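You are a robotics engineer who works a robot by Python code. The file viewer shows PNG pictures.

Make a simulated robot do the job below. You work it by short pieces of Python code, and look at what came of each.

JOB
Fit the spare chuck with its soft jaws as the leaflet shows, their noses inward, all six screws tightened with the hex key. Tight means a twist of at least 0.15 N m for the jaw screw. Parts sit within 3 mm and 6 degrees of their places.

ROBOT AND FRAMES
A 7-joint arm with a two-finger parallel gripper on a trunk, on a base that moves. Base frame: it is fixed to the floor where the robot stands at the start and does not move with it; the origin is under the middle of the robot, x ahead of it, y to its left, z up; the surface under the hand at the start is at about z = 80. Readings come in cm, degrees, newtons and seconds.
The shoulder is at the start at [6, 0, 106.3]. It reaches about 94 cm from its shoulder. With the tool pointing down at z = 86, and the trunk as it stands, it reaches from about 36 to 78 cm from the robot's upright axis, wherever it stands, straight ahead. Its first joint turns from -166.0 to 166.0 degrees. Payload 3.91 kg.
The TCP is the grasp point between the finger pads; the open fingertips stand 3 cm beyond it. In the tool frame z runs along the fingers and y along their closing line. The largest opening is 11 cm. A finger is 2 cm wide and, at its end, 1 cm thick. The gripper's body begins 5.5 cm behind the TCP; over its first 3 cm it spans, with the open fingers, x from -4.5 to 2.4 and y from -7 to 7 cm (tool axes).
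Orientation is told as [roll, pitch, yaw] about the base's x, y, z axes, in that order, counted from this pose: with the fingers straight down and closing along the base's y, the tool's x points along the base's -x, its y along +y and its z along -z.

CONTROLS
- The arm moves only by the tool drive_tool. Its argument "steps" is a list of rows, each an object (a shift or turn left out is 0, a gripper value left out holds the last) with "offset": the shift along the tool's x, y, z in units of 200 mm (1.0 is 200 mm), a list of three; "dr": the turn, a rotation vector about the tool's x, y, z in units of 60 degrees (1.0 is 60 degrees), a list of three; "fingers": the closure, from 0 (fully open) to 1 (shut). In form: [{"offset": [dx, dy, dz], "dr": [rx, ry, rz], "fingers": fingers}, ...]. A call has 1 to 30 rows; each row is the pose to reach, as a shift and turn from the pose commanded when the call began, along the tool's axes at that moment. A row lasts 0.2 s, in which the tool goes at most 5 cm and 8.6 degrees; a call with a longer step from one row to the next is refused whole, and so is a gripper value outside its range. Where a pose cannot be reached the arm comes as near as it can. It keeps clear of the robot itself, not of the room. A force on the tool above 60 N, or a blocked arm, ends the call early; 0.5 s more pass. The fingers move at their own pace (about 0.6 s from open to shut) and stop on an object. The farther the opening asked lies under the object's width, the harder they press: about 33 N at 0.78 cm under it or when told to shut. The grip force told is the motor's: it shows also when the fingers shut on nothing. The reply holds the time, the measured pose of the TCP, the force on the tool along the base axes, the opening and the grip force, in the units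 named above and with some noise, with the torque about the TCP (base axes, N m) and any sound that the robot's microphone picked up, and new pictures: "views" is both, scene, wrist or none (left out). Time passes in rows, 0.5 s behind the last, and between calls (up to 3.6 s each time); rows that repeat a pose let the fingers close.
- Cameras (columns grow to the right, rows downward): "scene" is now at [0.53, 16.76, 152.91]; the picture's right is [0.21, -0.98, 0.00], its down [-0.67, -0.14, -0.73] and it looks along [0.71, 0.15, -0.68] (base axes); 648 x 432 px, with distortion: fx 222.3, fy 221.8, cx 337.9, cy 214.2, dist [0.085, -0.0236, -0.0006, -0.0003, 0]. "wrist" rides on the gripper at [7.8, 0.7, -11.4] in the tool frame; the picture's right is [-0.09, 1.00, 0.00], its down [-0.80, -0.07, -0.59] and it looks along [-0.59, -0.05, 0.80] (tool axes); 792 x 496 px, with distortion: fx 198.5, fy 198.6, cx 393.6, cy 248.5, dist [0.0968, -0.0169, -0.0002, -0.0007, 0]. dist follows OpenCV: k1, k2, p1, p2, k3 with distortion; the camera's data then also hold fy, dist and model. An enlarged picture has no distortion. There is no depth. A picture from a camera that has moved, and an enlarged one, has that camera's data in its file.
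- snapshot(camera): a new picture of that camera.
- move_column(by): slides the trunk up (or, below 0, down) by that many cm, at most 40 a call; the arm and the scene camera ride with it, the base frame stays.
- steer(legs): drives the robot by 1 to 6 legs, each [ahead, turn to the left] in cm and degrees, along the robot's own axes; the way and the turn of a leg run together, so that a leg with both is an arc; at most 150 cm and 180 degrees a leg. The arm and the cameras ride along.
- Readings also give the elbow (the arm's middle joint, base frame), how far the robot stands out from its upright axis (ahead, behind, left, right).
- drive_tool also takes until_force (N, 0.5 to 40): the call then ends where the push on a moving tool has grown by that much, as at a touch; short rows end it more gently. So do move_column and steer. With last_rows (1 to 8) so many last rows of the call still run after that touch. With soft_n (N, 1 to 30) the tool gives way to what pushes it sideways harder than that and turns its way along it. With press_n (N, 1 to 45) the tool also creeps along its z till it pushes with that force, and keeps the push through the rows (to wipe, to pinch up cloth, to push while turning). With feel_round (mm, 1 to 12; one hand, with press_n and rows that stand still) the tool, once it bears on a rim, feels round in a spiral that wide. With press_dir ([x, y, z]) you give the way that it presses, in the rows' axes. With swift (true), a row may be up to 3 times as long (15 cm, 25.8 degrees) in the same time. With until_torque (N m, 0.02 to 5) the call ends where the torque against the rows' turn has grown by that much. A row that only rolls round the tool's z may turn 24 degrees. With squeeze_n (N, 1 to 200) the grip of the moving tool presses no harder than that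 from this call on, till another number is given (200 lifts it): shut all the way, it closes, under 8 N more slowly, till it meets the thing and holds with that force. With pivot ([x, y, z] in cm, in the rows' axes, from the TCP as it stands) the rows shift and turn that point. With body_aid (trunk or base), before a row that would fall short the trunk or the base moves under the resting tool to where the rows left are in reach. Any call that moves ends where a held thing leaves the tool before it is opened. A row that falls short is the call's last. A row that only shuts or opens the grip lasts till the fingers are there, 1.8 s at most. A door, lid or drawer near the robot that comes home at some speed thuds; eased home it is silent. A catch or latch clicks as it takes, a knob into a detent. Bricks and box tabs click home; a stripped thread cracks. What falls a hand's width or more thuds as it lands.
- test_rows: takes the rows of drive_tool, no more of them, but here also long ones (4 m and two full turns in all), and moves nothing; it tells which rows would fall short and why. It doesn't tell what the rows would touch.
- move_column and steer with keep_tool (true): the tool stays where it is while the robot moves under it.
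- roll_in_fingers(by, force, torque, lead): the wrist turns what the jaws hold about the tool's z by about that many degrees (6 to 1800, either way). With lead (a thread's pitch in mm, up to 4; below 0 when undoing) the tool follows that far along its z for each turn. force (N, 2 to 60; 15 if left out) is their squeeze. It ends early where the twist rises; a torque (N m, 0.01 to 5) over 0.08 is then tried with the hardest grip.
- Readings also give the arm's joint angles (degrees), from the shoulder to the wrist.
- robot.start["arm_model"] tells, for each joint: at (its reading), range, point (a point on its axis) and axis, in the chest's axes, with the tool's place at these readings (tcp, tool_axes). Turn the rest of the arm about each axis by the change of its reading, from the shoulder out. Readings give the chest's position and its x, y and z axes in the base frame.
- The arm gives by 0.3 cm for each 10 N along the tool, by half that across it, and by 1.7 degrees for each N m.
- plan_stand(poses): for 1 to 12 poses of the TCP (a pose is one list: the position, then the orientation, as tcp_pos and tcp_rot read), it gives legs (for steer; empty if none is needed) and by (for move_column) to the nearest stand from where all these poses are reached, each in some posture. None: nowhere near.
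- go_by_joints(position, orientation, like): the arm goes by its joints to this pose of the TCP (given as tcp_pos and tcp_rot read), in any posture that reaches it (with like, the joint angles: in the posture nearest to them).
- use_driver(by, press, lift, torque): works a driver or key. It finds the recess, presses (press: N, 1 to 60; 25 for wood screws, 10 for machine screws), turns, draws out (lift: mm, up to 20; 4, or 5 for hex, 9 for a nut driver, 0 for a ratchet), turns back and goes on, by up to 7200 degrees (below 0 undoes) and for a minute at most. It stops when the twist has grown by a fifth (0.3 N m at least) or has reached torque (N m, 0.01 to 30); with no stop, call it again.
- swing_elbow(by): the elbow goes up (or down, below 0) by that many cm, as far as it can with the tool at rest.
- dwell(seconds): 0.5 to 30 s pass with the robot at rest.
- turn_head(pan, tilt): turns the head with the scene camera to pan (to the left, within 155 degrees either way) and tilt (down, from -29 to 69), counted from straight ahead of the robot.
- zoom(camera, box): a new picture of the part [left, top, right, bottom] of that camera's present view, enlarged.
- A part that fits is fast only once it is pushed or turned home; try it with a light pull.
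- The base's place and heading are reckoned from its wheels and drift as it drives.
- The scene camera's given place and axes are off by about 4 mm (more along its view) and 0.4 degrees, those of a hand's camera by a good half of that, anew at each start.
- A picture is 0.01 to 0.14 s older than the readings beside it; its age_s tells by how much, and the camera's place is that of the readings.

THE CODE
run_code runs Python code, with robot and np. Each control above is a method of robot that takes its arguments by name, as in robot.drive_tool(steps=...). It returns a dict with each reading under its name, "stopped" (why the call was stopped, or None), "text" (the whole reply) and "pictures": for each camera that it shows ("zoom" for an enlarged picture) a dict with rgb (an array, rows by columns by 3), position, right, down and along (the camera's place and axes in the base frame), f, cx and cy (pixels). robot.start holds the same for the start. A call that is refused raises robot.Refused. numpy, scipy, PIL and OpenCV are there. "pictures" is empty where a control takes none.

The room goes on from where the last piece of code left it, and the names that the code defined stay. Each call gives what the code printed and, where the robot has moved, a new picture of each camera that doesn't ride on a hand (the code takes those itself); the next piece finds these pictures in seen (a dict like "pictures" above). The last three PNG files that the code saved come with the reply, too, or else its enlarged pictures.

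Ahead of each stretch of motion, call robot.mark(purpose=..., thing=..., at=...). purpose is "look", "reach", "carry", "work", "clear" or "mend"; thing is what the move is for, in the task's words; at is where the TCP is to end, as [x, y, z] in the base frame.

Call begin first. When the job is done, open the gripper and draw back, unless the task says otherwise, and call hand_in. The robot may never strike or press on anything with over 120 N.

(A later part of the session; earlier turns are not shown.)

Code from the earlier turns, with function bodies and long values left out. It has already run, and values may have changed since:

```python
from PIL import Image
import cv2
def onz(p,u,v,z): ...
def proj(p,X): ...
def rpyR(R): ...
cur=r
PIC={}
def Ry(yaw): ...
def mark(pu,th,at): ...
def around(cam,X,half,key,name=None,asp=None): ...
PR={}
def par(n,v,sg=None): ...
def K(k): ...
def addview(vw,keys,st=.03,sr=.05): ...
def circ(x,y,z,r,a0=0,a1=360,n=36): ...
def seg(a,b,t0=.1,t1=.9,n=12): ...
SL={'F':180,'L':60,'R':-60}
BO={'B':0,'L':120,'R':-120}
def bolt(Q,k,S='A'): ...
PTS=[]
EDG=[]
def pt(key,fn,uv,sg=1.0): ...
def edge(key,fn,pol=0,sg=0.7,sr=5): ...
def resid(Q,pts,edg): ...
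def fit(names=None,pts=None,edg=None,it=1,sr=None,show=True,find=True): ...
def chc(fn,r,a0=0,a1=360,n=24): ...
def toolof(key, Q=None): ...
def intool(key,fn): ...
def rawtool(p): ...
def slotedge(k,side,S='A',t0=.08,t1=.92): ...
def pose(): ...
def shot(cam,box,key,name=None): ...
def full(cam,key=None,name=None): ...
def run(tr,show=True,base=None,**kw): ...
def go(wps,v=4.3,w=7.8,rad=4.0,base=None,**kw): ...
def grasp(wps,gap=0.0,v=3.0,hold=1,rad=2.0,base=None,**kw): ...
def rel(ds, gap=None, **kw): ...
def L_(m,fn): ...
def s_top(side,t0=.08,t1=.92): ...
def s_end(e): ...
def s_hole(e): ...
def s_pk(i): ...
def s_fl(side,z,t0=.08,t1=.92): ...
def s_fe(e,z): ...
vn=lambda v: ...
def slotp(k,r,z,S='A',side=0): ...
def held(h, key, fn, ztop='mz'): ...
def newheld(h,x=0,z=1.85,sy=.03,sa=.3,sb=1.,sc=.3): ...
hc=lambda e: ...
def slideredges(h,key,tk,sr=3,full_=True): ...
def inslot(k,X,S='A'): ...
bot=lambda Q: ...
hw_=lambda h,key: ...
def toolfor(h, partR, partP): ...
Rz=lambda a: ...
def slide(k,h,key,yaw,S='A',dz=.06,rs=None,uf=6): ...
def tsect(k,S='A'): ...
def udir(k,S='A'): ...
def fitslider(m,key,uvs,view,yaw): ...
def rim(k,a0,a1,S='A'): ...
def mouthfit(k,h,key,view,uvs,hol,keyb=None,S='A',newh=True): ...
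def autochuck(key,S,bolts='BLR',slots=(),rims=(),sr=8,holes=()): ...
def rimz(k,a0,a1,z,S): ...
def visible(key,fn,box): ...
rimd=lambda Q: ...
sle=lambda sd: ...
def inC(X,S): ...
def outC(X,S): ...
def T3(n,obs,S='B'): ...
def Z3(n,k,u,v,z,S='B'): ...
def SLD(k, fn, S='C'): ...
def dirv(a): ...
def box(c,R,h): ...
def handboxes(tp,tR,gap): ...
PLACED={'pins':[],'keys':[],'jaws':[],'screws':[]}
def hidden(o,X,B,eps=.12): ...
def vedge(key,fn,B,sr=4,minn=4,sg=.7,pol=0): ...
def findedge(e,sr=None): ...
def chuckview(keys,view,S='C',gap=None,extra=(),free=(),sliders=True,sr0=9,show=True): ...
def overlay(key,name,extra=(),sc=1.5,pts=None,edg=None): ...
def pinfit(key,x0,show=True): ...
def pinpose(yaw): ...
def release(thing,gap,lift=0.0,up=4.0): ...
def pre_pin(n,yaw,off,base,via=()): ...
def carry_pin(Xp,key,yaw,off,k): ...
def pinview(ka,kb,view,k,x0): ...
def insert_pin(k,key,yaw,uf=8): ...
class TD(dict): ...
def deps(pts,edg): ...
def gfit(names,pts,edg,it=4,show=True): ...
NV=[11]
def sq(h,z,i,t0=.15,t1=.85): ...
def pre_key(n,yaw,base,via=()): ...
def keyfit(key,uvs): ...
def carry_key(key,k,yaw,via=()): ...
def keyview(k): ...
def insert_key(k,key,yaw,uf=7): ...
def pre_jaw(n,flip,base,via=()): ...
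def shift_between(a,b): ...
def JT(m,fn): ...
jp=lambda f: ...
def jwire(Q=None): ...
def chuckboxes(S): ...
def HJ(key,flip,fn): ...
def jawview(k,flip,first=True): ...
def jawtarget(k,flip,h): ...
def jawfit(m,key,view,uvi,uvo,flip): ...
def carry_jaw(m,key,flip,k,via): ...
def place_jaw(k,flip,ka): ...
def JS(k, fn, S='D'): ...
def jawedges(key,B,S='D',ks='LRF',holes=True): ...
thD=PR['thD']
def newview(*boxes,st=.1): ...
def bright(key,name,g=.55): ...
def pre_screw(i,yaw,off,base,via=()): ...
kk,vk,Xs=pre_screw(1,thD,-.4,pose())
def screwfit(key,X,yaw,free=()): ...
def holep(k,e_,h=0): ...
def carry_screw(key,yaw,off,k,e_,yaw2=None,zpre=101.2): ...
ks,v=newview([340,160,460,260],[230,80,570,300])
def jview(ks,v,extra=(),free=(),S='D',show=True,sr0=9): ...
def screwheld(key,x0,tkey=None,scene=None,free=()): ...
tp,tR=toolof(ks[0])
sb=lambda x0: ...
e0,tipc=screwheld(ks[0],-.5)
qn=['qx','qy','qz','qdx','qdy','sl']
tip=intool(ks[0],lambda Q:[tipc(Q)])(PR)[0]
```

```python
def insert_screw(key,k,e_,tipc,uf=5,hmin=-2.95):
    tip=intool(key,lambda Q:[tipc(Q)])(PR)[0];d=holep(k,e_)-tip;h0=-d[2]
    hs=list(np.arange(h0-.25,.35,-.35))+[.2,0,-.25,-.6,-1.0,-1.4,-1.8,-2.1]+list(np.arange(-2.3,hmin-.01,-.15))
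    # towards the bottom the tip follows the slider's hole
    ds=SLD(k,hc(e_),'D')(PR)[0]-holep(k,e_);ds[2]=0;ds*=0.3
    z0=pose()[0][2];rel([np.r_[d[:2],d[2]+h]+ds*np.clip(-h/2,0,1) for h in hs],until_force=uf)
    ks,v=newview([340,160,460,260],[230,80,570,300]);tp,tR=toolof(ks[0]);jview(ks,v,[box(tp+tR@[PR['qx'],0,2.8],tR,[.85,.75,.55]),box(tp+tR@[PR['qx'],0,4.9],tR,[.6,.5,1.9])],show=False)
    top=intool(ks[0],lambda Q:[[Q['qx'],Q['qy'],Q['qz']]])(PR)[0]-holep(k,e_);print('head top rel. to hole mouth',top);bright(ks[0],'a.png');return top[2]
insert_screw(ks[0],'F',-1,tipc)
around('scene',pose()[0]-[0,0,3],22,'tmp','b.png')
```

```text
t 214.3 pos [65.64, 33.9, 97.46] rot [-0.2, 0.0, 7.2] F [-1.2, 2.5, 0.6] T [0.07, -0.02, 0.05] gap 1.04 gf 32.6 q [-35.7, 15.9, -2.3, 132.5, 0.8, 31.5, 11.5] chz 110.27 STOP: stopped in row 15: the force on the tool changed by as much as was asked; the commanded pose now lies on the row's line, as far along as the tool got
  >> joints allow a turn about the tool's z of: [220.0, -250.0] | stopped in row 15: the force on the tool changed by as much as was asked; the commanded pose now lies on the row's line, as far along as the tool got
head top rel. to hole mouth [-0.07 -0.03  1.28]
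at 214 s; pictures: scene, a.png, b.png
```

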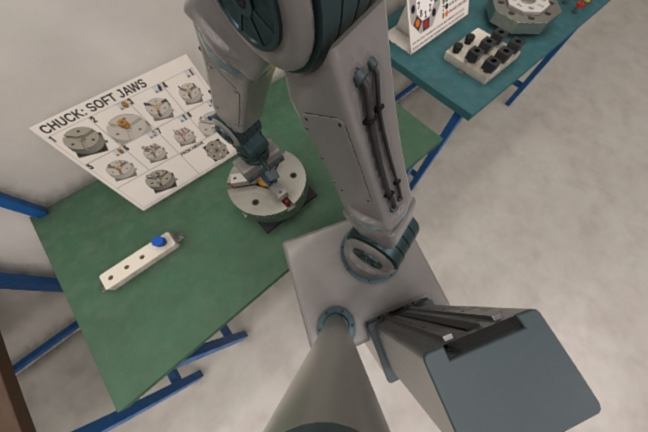

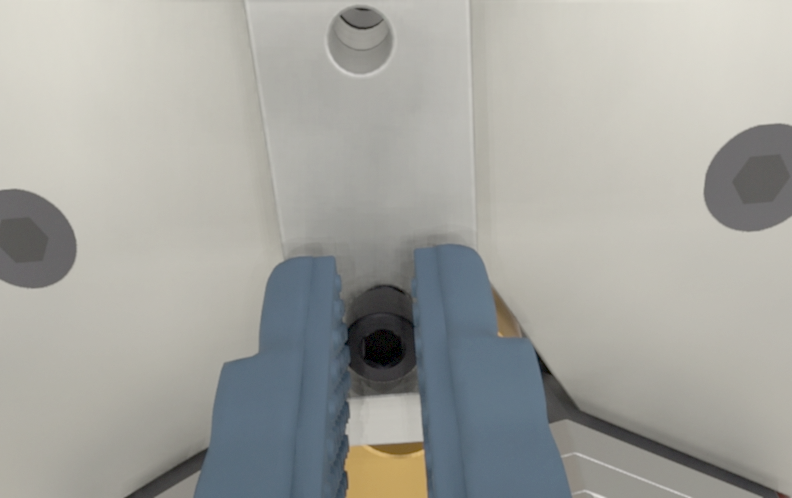

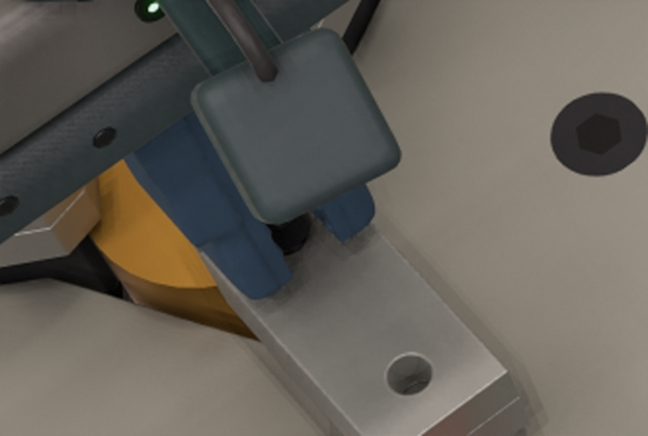

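```python
PLACED['screws'].append(('F',-1));PR['sl']=2.92
def next_screw(i,yaw,off,lift=0.):
    p,R=release('a jaw screw',2.4,lift);X=outC([-5.0,-28.02-4*(i-1),84.5],'D');m=(p+X)/2;m[2]=99.5
    y0=rpyR(R)[2]
    return pre_screw(i,yaw,off,(p,R),[(p+[0,0,4.2],R,2.4),(m,Ry((y0+yaw)/2))])
kk,vk,Xs=next_screw(2,thD,0)
around('scene',holep('F',-1),22,'tmp','b.png')
```

```text
t 217.7 pos [68.94, 2.32, 88.92] rot [0.1, -0.1, 6.8] F [-0.2, 0.1, 0.3] T [0.03, -0.02, -0.01] gap 2.76 gf 0.0 q [8.2, 33.9, -7.0, 122.3, 9.9, 24.3, -44.1] chz 110.27 STOP: None
  >> joints allow a turn about the tool's z of: [270.0, -200.0]
at 218 s; pictures: scene, a.png, b.png
```

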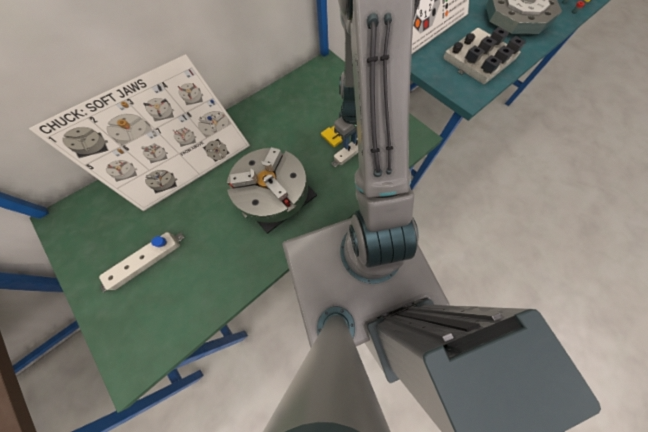

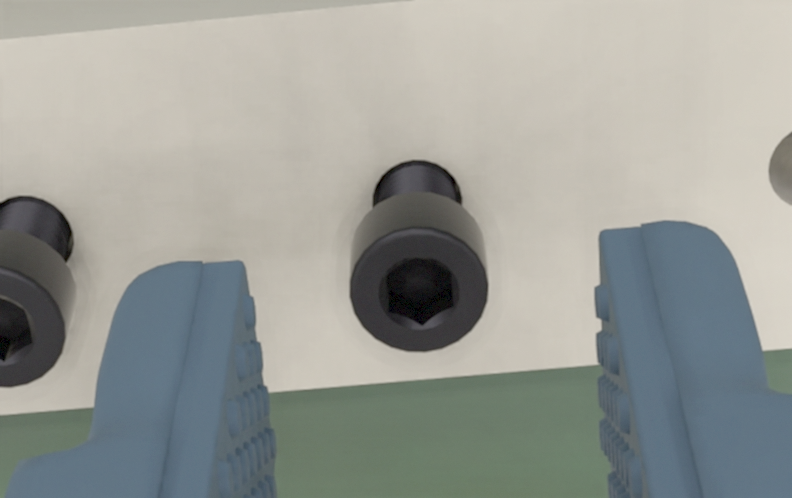

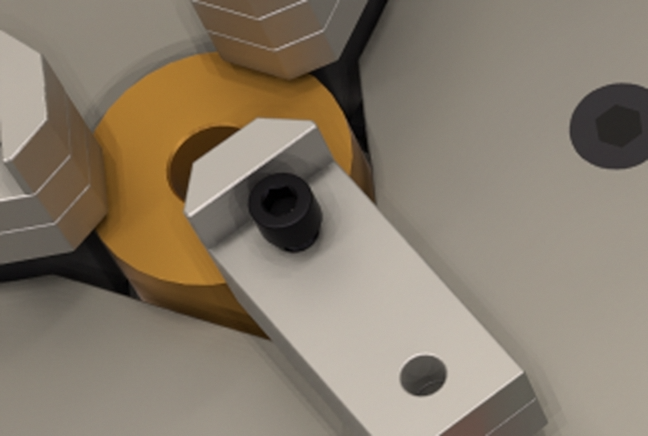

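```python
def screw_over(k,e_,off):
    global tipc
    ks,v=newview([340,160,460,260],[230,80,570,300]);tp,tR=toolof(ks[0])
    jview(ks,v,[box(tp+tR@[off,0,2.8],tR,[.9,.75,.55]),box(tp+tR@[off,0,4.9],tR,[.7,.5,1.9])],['jr'+k,'js'+k,'ja'+k])
    e0,tipc=screwheld(ks[0],off);PR['qdx']=-.04
    fit(['qx','qy'],pts=[],edg=EDG[e0:],it=2,sr=16,show=False);fit(['qx','qy','qz','qdx','qdy'],pts=[],edg=EDG[e0:],it=2)
    rms=np.sqrt((np.concatenate(resid(PR,[],EDG[e0:]))**2).mean())
    d=intool(ks[0],lambda Q:[tipc(Q)])(PR)[0]-holep(k,e_);print('tip - hole',d);overlay(ks[0],'b.png',sc=1.2)
    return ks[0],(rms<1.2 and np.linalg.norm(d[:2])<.5 and abs(PR['qdx'])<.16)
def do_screw(key,Xs,yaw,off,k,e_,yaw2=None):
    screwfit(key,Xs,yaw);carry_screw(key,yaw,off,k,e_,yaw2,zpre=100.8)
    ka,ok=screw_over(k,e_,off)
    if not ok: print('CHECK');return None
    return insert_screw(ka,k,e_,tipc)
h=do_screw(kk,Xs,thD,0,'F',1)
```

```text
rms 0.31 n 36
wx=69.208±0.018  wy=2.245±0.003  wz=84.441±0.032
t 219.1 pos [69.28, 2.36, 86.76] rot [0.1, -0.1, 6.8] F [-0.6, -0.5, 0.2] T [0.01, -0.02, 0.01] gap 1.06 gf 33.0 q [8.7, 36.9, -6.2, 121.5, 10.2, 22.0, -44.3] chz 110.27 STOP: None
  >> mean force: [0.0, 0.02, 0.22] | joints allow a turn about the tool's z of: [270.0, -200.0]
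t 222.2 pos [61.94, 33.64, 100.86] rot [-0.1, -0.2, 6.9] F [0.8, 0.4, -0.8] T [0.03, -0.04, 0.01] gap 1.06 gf 33.2 q [-29.3, 7.0, 6.4, 137.2, -1.6, 35.7, 15.7] chz 110.27 STOP: None
  >> joints allow a turn about the tool's z of: [160.0, -190.0]
rms 0.59 n 236
jrF=6.300±0.011  jsF=0.061±0.016  jaF=0.200±0.253
rms 0.31 n 44
qx=0.047±0.042  qy=0.000±0.008  qz=2.469±0.068  qdx=-0.054±0.016  qdy=-0.038±0.010
tip - hole [0.17 0.03 0.96]
t 225.3 pos [61.65, 33.45, 97.58] rot [-0.1, -0.2, 6.9] F [-0.8, -1.2, 0.8] T [0.02, 0.01, -0.01] gap 1.06 gf 32.9 q [-29.6, 11.7, 6.1, 139.2, -2.9, 29.0, 17.0] chz 110.27 STOP: stopped in row 13: the force on the tool changed by as much as was asked; the commanded pose now lies on the row's line, as far along as the tool got
  >> joints allow a turn about the tool's z of: [220.0, -250.0] | stopped in row 13: the force on the tool changed by as much as was asked; the commanded pose now lies on the row's line, as far along as the tool got
head top rel. to hole mouth [-0.14  0.01  1.26]
at 225 s; pictures: scene, c.png, b.png, a.png
```

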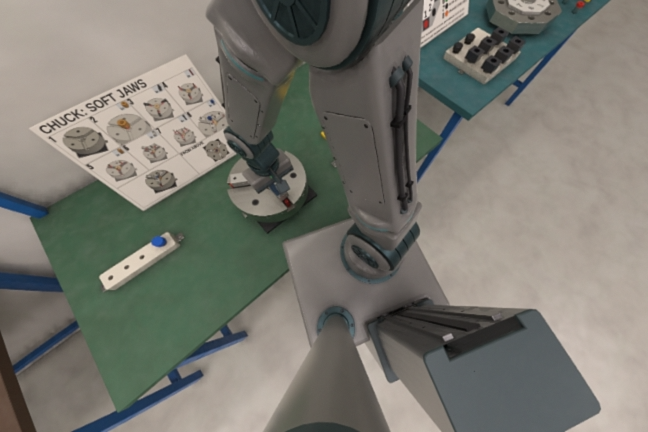

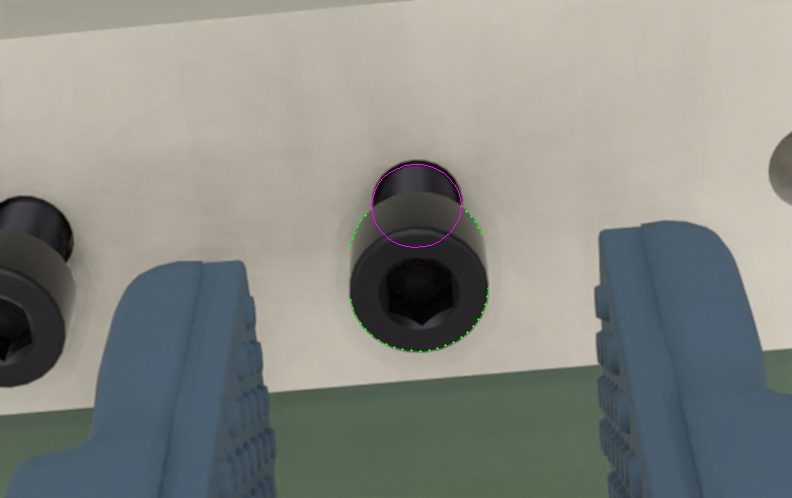

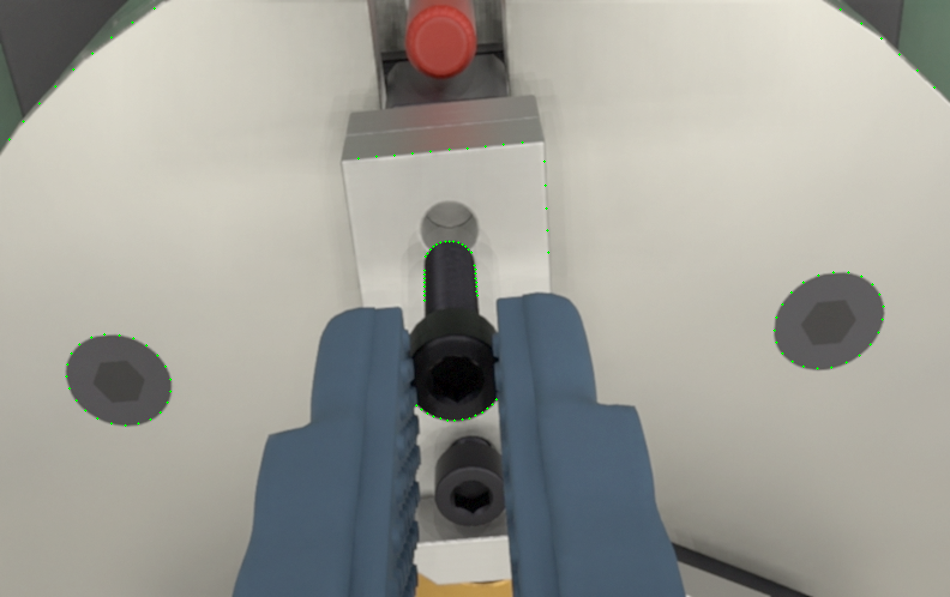

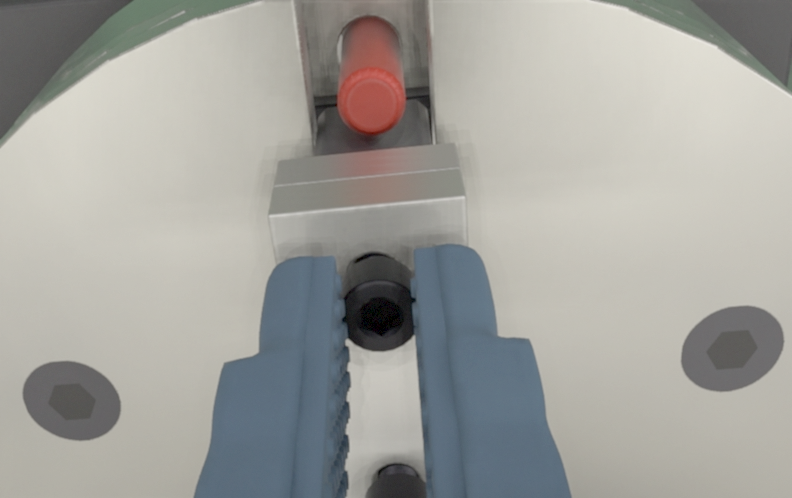

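```python
PLACED['screws'].append(('F',1))
kk,vk,Xs=next_screw(3,thD-60,.4)
h=do_screw(kk,Xs,thD-60,.4,'R',-1)
```

```text
t 229.0 pos [69.87, -2.05, 88.94] rot [-0.2, 0.2, -53.2] F [0.2, 0.9, 1.1] T [-0.03, 0.01, 0.01] gap 2.84 gf 0.0 q [8.4, 36.6, -12.1, 116.4, 14.9, 28.6, 7.6] chz 110.28 STOP: None
  >> joints allow a turn about the tool's z of: [210.0, -250.0]
rms 0.35 n 36
wx=69.817±0.009  wy=-1.620±0.014  wz=84.473±0.033
t 230.3 pos [70.16, -1.87, 86.84] rot [0.0, -0.1, -53.2] F [-0.5, 0.6, 1.4] T [0.02, 0.05, -0.02] gap 1.03 gf 32.8 q [9.2, 39.6, -10.8, 116.2, 15.9, 25.4, 6.9] chz 110.28 STOP: None
  >> mean force: [-0.04, -0.16, 0.35] | joints allow a turn about the tool's z of: [210.0, -250.0]
t 233.4 pos [73.06, 31.08, 100.7] rot [0.0, -0.1, -53.2] F [0.2, 0.2, 0.2] T [0.03, -0.01, -0.01] gap 1.02 gf 32.6 q [-34.1, 19.2, -8.6, 119.7, 3.9, 41.3, 62.0] chz 110.28 STOP: None
  >> joints allow a turn about the tool's z of: [160.0, -300.0]
rms 0.52 n 283
jrR=6.340±0.007  jsR=0.140±0.025  jaR=-0.026±0.593
rms 0.18 n 44
qx=0.355±0.040  qy=0.000±0.008  qz=2.407±0.067  qdx=-0.031±0.015  qdy=-0.002±0.009
tip - hole [-0.09 -0.06  0.83]
t 236.4 pos [73.06, 31.18, 97.38] rot [0.0, -0.1, -53.2] F [-0.6, -1.3, 0.5] T [0.01, 0.03, 0.0] gap 1.03 gf 33.1 q [-33.5, 23.0, -8.0, 120.9, 4.8, 36.4, 61.1] chz 110.28 STOP: stopped in row 13: the force on the tool changed by as much as was asked; the commanded pose now lies on the row's line, as far along as the tool got
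  >> joints allow a turn about the tool's z of: [160.0, -290.0] | stopped in row 13: the force on the tool changed by as much as was asked; the commanded pose now lies on the row's line, as far along as the tool got
head top rel. to hole mouth [-0.04 -0.04  1.2 ]
at 236 s; pictures: scene, c.png, b.png, a.png
```

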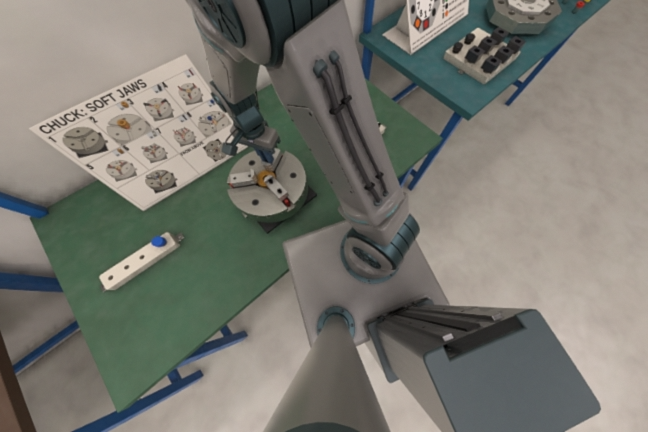

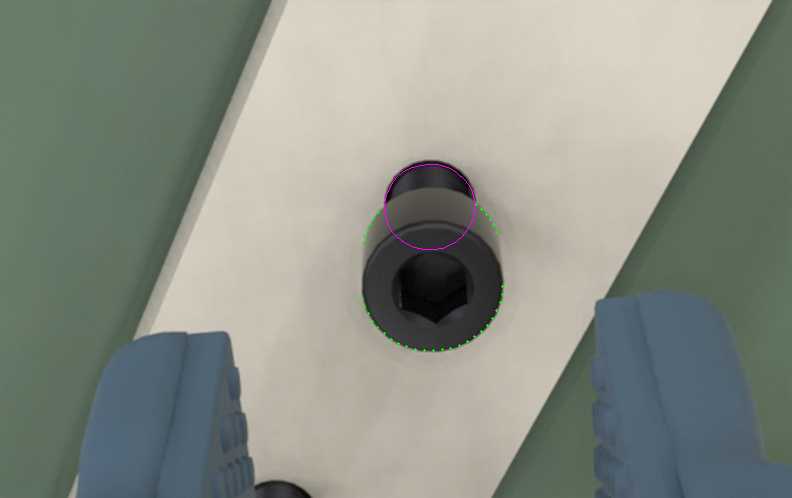

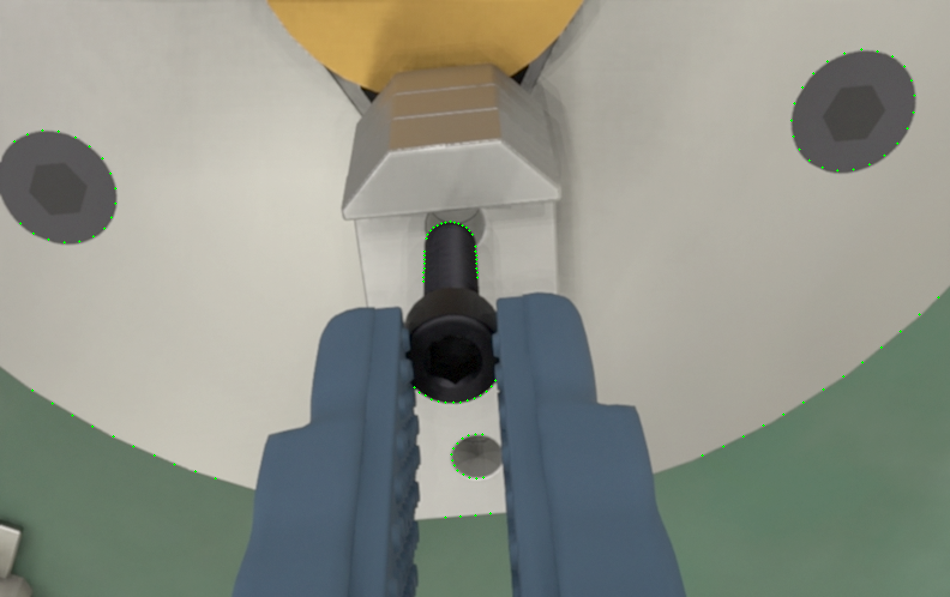

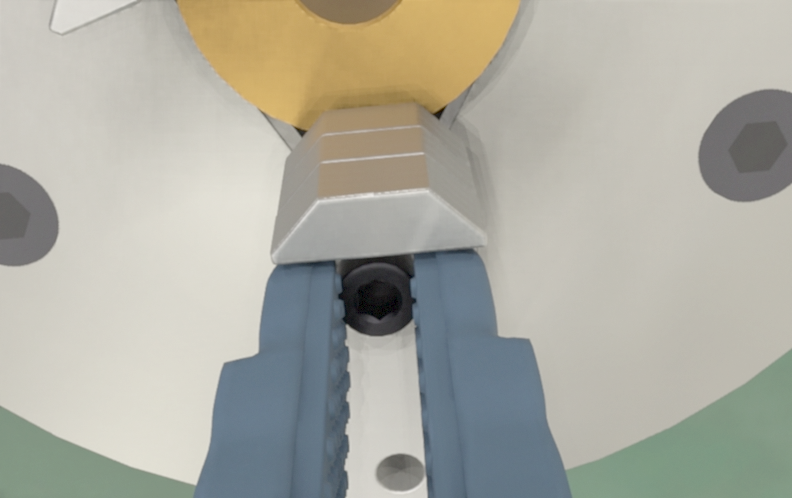

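```python
PLACED['screws'].append(('R',-1))
kk,vk,Xs=next_screw(4,thD-60,0)
h=do_screw(kk,Xs,thD-60,0,'R',1)
```

```text
t 240.0 pos [70.35, -5.73, 88.86] rot [0.1, 0.1, -53.1] F [0.5, 0.5, 0.9] T [0.01, 0.01, 0.0] gap 2.76 gf 0.1 q [13.6, 38.7, -10.3, 111.6, 12.7, 30.8, 6.2] chz 110.28 STOP: None
  >> joints allow a turn about the tool's z of: [210.0, -240.0]
rms 0.39 n 36
wx=70.394±0.010  wy=-5.525±0.014  wz=84.436±0.033
t 241.5 pos [70.32, -5.56, 86.59] rot [0.0, 0.1, -53.1] F [0.1, -0.7, 1.2] T [0.0, -0.02, 0.02] gap 1.06 gf 33.0 q [14.1, 41.3, -9.5, 111.6, 13.4, 28.1, 5.8] chz 110.28 STOP: None
  >> mean force: [-0.26, -0.36, 0.28] | joints allow a turn about the tool's z of: [210.0, -240.0]
t 244.5 pos [75.6, 27.77, 100.84] rot [0.0, 0.1, -53.1] F [0.4, 0.3, 0.6] T [0.03, 0.0, -0.02] gap 1.05 gf 32.4 q [-27.6, 21.3, -7.0, 116.1, 3.7, 42.8, 57.2] chz 110.28 STOP: None
  >> joints allow a turn about the tool's z of: [170.0, -290.0]
rms 0.69 n 189
jrR=6.320±0.080  jsR=0.103±0.015  jaR=-0.481±0.187
rms 0.15 n 44
qx=-0.072±0.042  qy=-0.002±0.008  qz=2.400±0.067  qdx=-0.033±0.016  qdy=-0.002±0.009
tip - hole [ 0.07 -0.13  0.95]
t 247.8 pos [75.33, 27.96, 97.26] rot [0.0, 0.0, -53.1] F [1.0, -1.4, 0.4] T [-0.03, -0.01, -0.02] gap 1.06 gf 32.8 q [-27.3, 24.9, -6.5, 117.5, 4.4, 37.7, 56.7] chz 110.28 STOP: stopped in row 14: the force on the tool changed by as much as was asked; the commanded pose now lies on the row's line, as far along as the tool got
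  >> joints allow a turn about the tool's z of: [170.0, -290.0] | stopped in row 14: the force on the tool changed by as much as was asked; the commanded pose now lies on the row's line, as far along as the tool got
head top rel. to hole mouth [-0.02 -0.06  1.19]
at 248 s; pictures: scene, c.png, b.png, a.png
```

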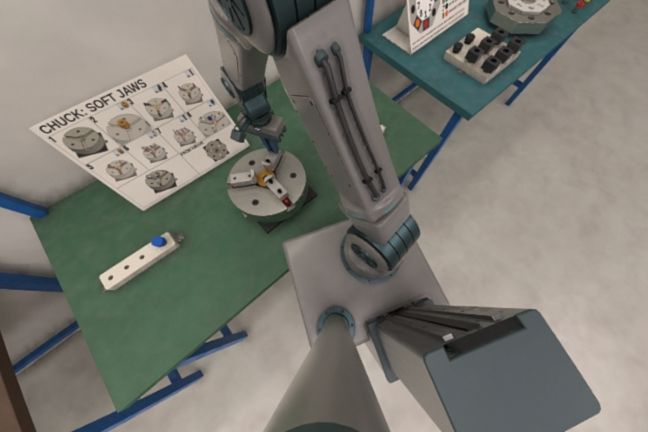

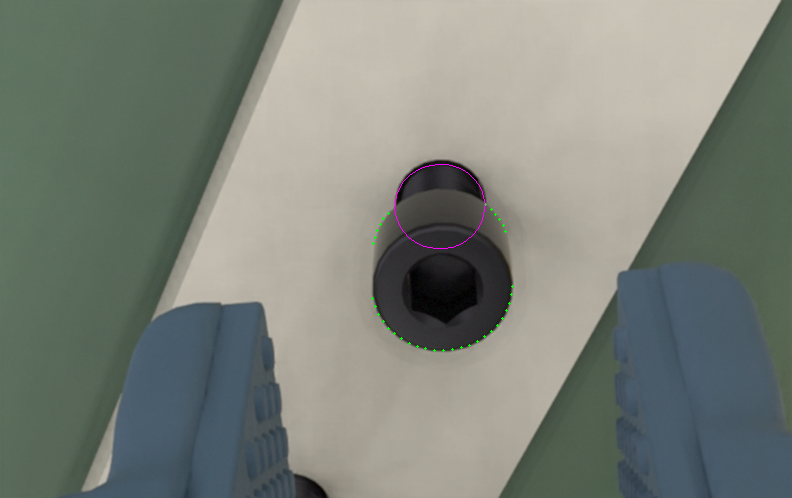

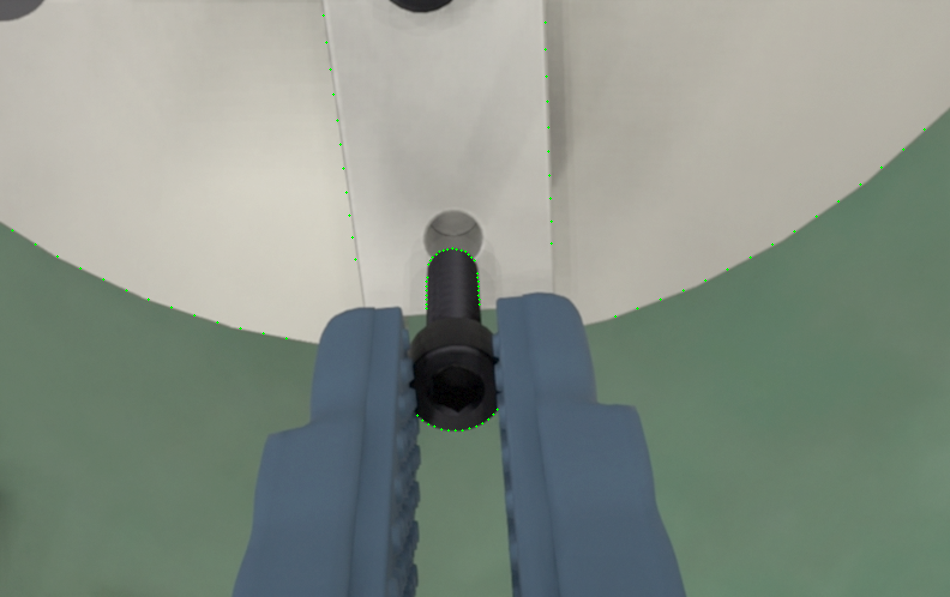

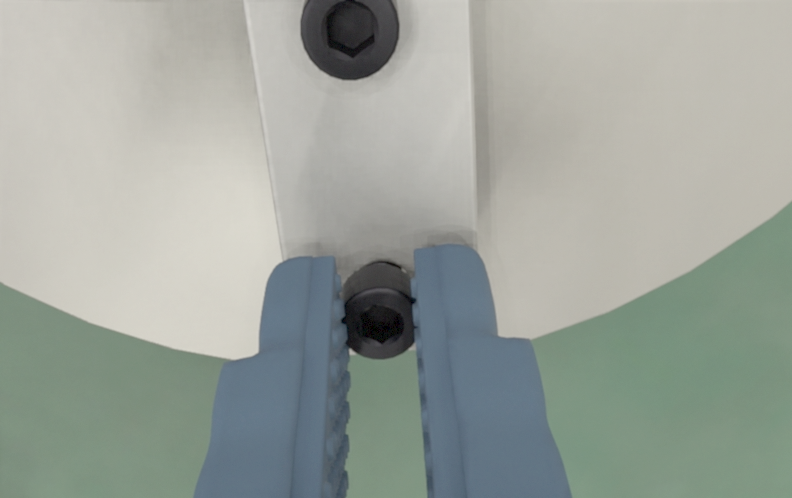

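```python
PLACED['screws'].append(('R',1))
kk,vk,Xs=next_screw(5,thD-120,-.4)
shot('wrist',[470,20,792,330],'Dhex5');PIC['Dhex5']['view']=vk
h=do_screw(kk,Xs,thD-120,-.4,'L',-1)
```

```text
t 251.3 pos [70.9, -9.31, 88.94] rot [-0.2, -0.2, -112.9] F [0.0, 0.1, -0.7] T [0.01, 0.01, 0.01] gap 2.75 gf 0.0 q [9.3, 42.4, -20.0, 106.0, 22.9, 35.8, 55.3] chz 110.28 STOP: None
  >> joints allow a turn about the tool's z of: [150.0, -300.0]
rms 0.25 n 36
wx=71.052±0.008  wy=-9.620±0.016  wz=84.448±0.033
t 252.8 pos [70.91, -9.25, 86.72] rot [0.1, 0.2, -113.1] F [-0.6, -0.6, 0.3] T [0.01, 0.01, 0.03] gap 1.06 gf 32.8 q [10.7, 44.7, -18.3, 106.1, 24.4, 32.9, 54.0] chz 110.28 STOP: None
  >> mean force: [-0.26, -0.09, -0.18] | joints allow a turn about the tool's z of: [150.0, -300.0]
t 256.5 pos [71.52, 38.95, 100.78] rot [0.1, 0.2, -113.1] F [-0.1, -0.1, 0.1] T [0.02, 0.02, -0.02] gap 1.05 gf 33.1 q [-50.9, 20.6, -16.0, 118.0, 8.3, 42.2, 128.4] chz 110.28 STOP: None
  >> joints allow a turn about the tool's z of: [90.0, -360.0]
rms 0.75 n 321
jrL=6.321±0.009  jsL=0.034±0.010  jaL=0.126±0.122
rms 0.2 n 44
qx=-0.485±0.044  qy=0.003±0.008  qz=2.381±0.068  qdx=-0.066±0.016  qdy=-0.009±0.010
tip - hole [-0.62 -0.02  0.92]
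CHECK
at 256 s; pictures: scene, a.png, c.png, b.png
```

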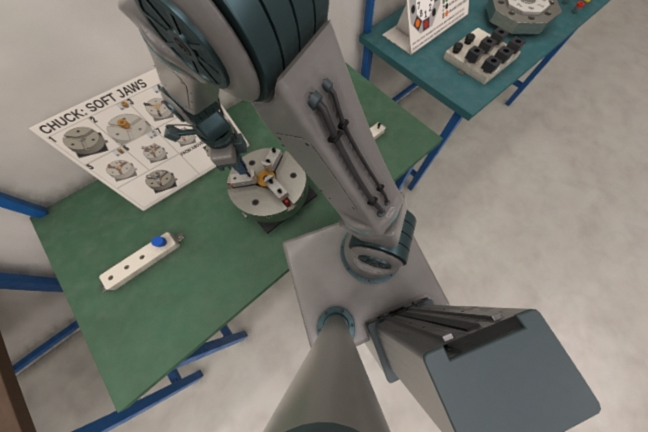

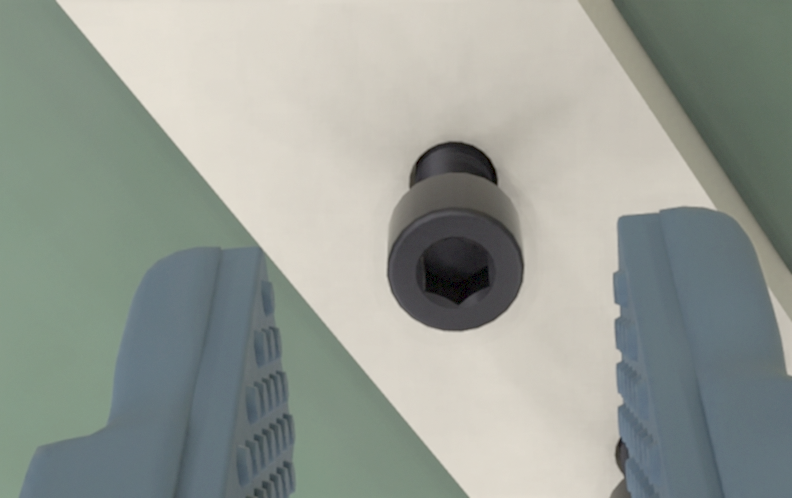

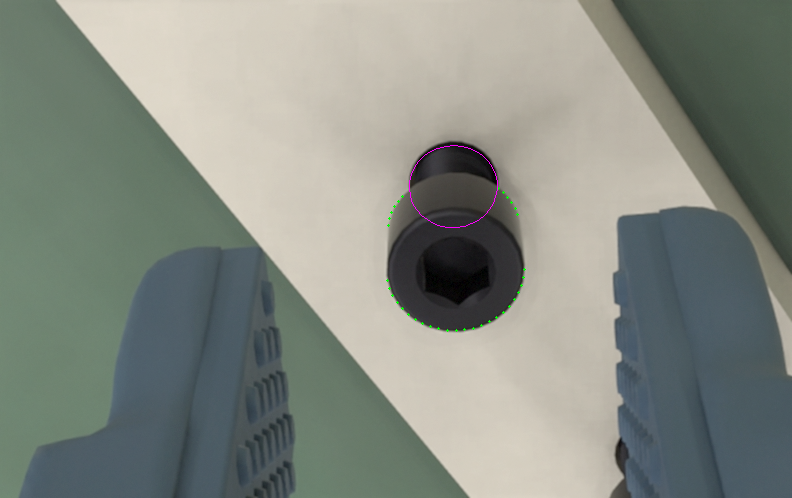

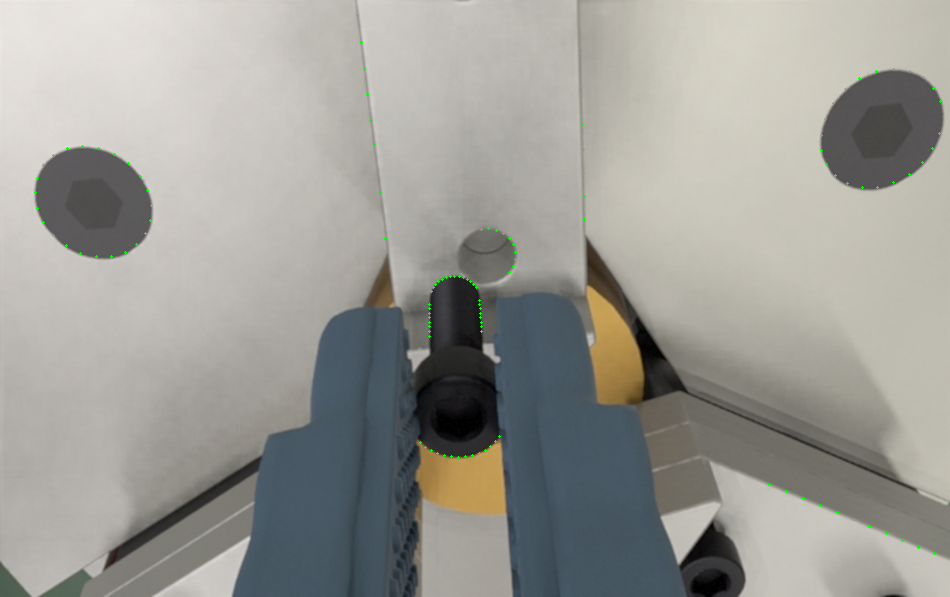

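```python
ka=f'D{NV[0]}a';d=holep('L',-1)-intool(ka,lambda Q:[tipc(Q)])(PR)[0]
rel([np.r_[d[:2]*.6,-.1],np.r_[d[:2],-.25],np.r_[d[:2],-.4]])
ka,ok=screw_over('L',-1,-.48)
if ok: h=insert_screw(ka,'L',-1,tipc)
```

```text
t 257.3 pos [72.3, 38.92, 100.32] rot [0.1, 0.1, -113.1] F [-0.1, -0.7, -0.8] T [-0.03, 0.02, -0.03] gap 1.05 gf 32.8 q [-50.3, 21.8, -15.9, 116.9, 8.7, 42.2, 127.8] chz 110.28 STOP: None
  >> joints allow a turn about the tool's z of: [90.0, -360.0]
rms 0.85 n 317
jrL=6.311±0.009  jsL=0.042±0.010  jaL=0.385±0.146
rms 0.95 n 44
qx=-0.528±0.045  qy=0.026±0.009  qz=2.394±0.068  qdx=-0.021±0.017  qdy=-0.037±0.011
tip - hole [ 0.1  -0.04  0.62]
t 260.4 pos [72.02, 38.76, 97.32] rot [0.1, 0.1, -113.1] F [-0.7, -1.2, 1.5] T [-0.04, 0.03, 0.0] gap 1.05 gf 32.7 q [-49.5, 24.9, -15.0, 118.4, 10.2, 37.6, 126.5] chz 110.27 STOP: stopped in row 13: the force on the tool changed by as much as was asked; the commanded pose now lies on the row's line, as far along as the tool got
  >> joints allow a turn about the tool's z of: [90.0, -360.0] | stopped in row 13: the force on the tool changed by as much as was asked; the commanded pose now lies on the row's line, as far along as the tool got
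head top rel. to hole mouth [-0.   -0.06  1.23]
at 260 s; pictures: scene, b.png, a.png
```

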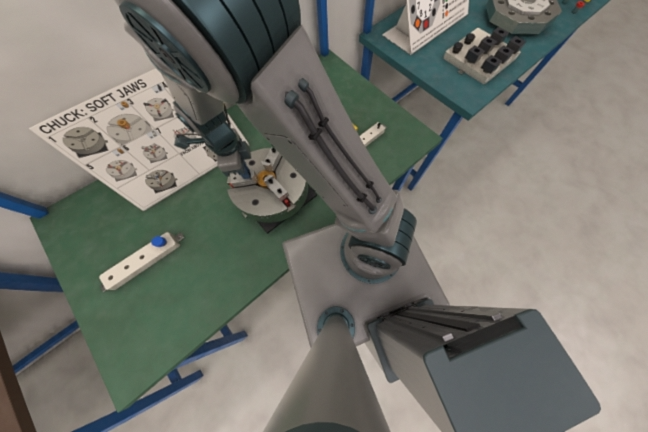

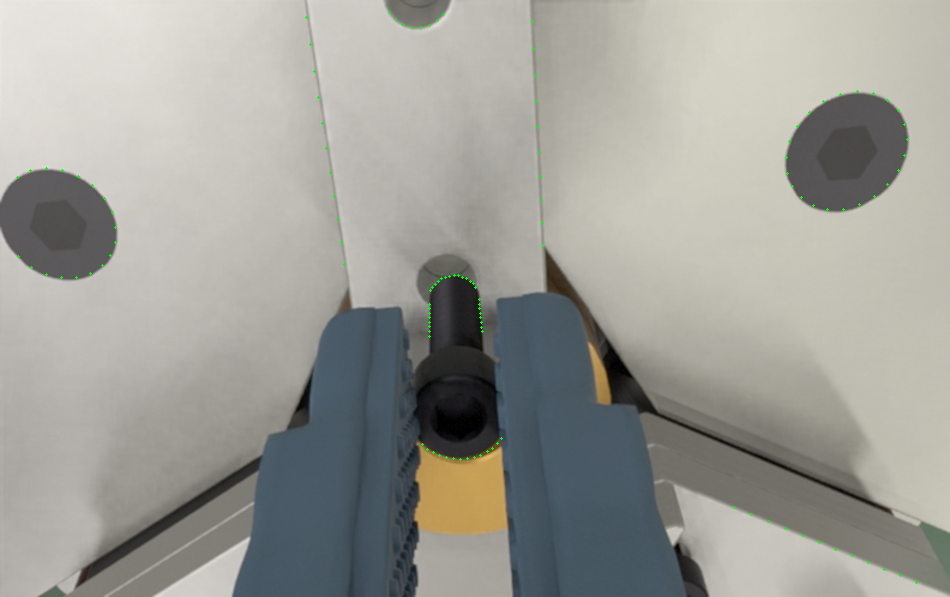

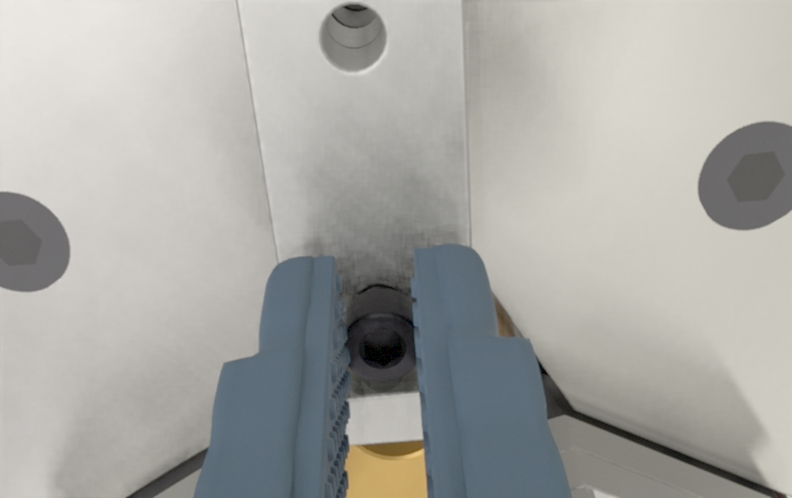

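```python
PLACED['screws'].append(('L',-1))
kk,vk,Xs=next_screw(6,thD-105,0)
full('wrist','Dw6');PIC['Dw6']['view']=vk;shot('wrist',[380,0,700,200],'Dhex6');PIC['Dhex6']['view']=vk
shot('scene',[316,112,364,152],'Dhexs')
h=do_screw(kk,Xs,thD-105,0,'L',1)
```

```text
t 264.7 pos [71.1, -13.65, 88.97] rot [0.1, -0.1, -98.0] F [0.1, -0.6, 0.0] T [0.0, 0.0, 0.01] gap 2.85 gf 0.0 q [16.8, 44.6, -15.6, 99.5, 17.8, 38.3, 41.7] chz 110.28 STOP: None
  >> joints allow a turn about the tool's z of: [160.0, -270.0]
rms 0.31 n 36
wx=71.442±0.004  wy=-13.579±0.017  wz=84.439±0.033
t 266.1 pos [71.24, -13.55, 86.81] rot [0.0, -0.5, -98.0] F [-0.9, -0.7, -0.6] T [-0.04, 0.04, 0.02] gap 1.08 gf 33.0 q [16.8, 47.0, -15.2, 99.4, 18.2, 35.8, 41.7] chz 110.28 STOP: None
  >> mean force: [-0.01, -0.01, -0.14] | joints allow a turn about the tool's z of: [160.0, -270.0]
t 270.2 pos [73.38, 42.72, 100.56] rot [0.0, -0.5, -98.0] F [-0.4, -0.6, 0.0] T [-0.04, -0.02, 0.02] gap 1.07 gf 33.3 q [-48.9, 24.5, -9.8, 111.3, 5.2, 45.0, 120.0] chz 110.28 STOP: None
  >> joints allow a turn about the tool's z of: [100.0, -350.0]
rms 0.61 n 251
jrL=6.300±0.011  jsL=0.048±0.015  jaL=-0.008±0.247
rms 0.29 n 44
qx=-0.051±0.042  qy=0.004±0.008  qz=2.438±0.068  qdx=-0.039±0.016  qdy=0.006±0.010
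tip - hole [-0.28  0.04  0.73]
t 273.5 pos [73.46, 42.64, 97.19] rot [0.0, -0.5, -98.0] F [0.1, -1.2, 0.9] T [-0.05, 0.01, -0.02] gap 1.07 gf 33.0 q [-48.2, 28.0, -9.4, 112.1, 6.2, 40.8, 119.0] chz 110.28 STOP: stopped in row 14: the force on the tool changed by as much as was asked; the commanded pose now lies on the row's line, as far along as the tool got
  >> joints allow a turn about the tool's z of: [100.0, -350.0] | stopped in row 14: the force on the tool changed by as much as was asked; the commanded pose now lies on the row's line, as far along as the tool got
head top rel. to hole mouth [0.03 0.   1.23]
at 273 s; pictures: scene, c.png, b.png, a.png
```

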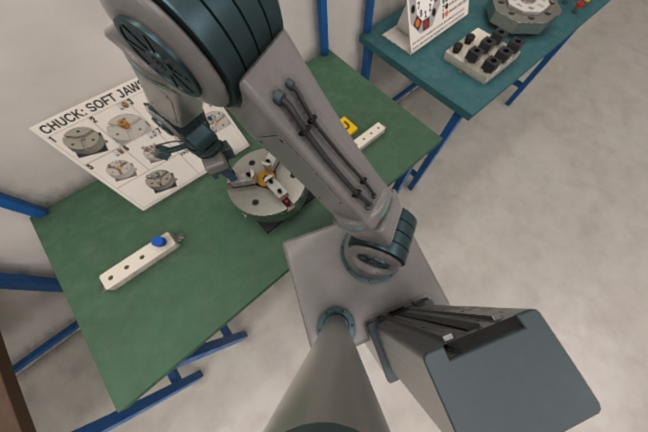

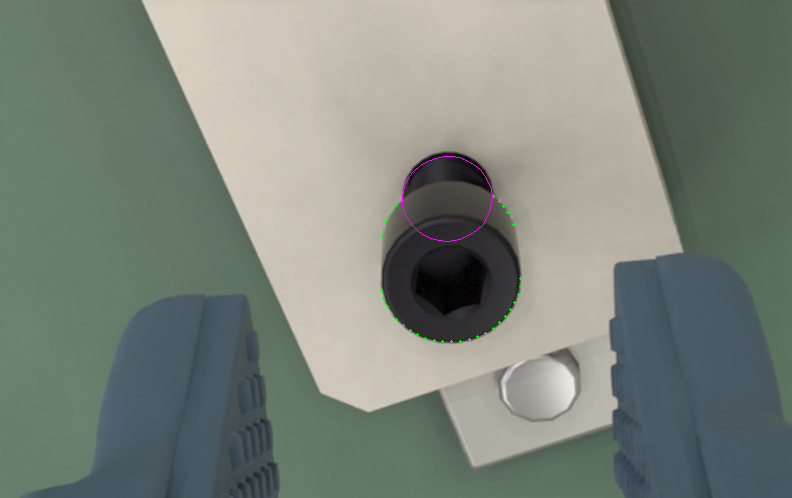

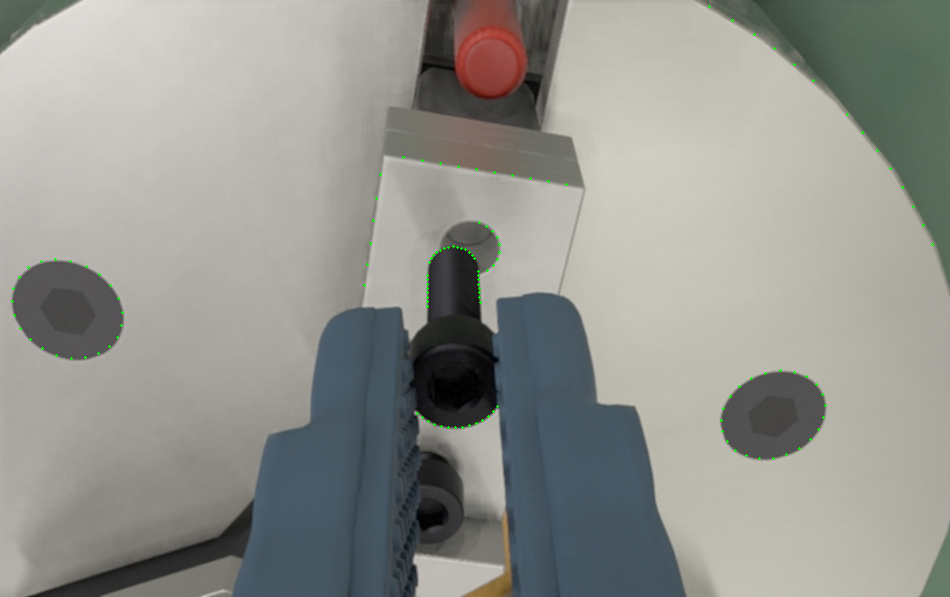

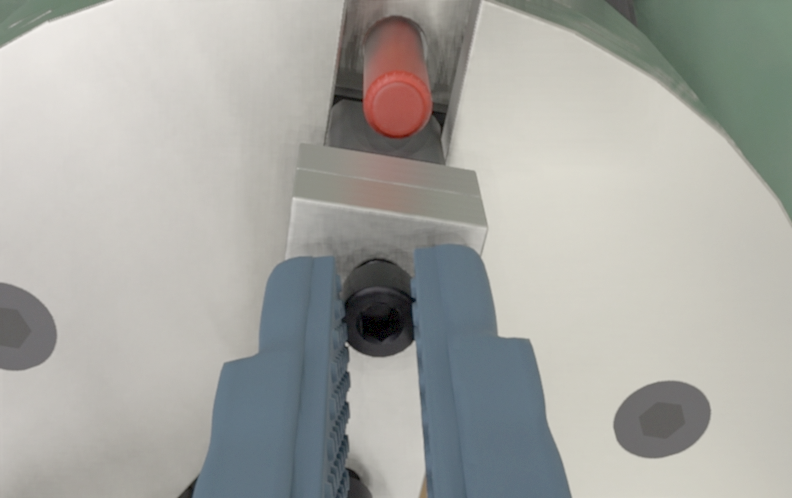

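```python
PLACED['screws'].append(('L',1))
bright('Dhex6','a.png',.7);bright('Dhexs','b.png',.7);bright('Dhex5','c.png',.7)
```

```text
at 273 s; pictures: a.png, b.png, c.png
```

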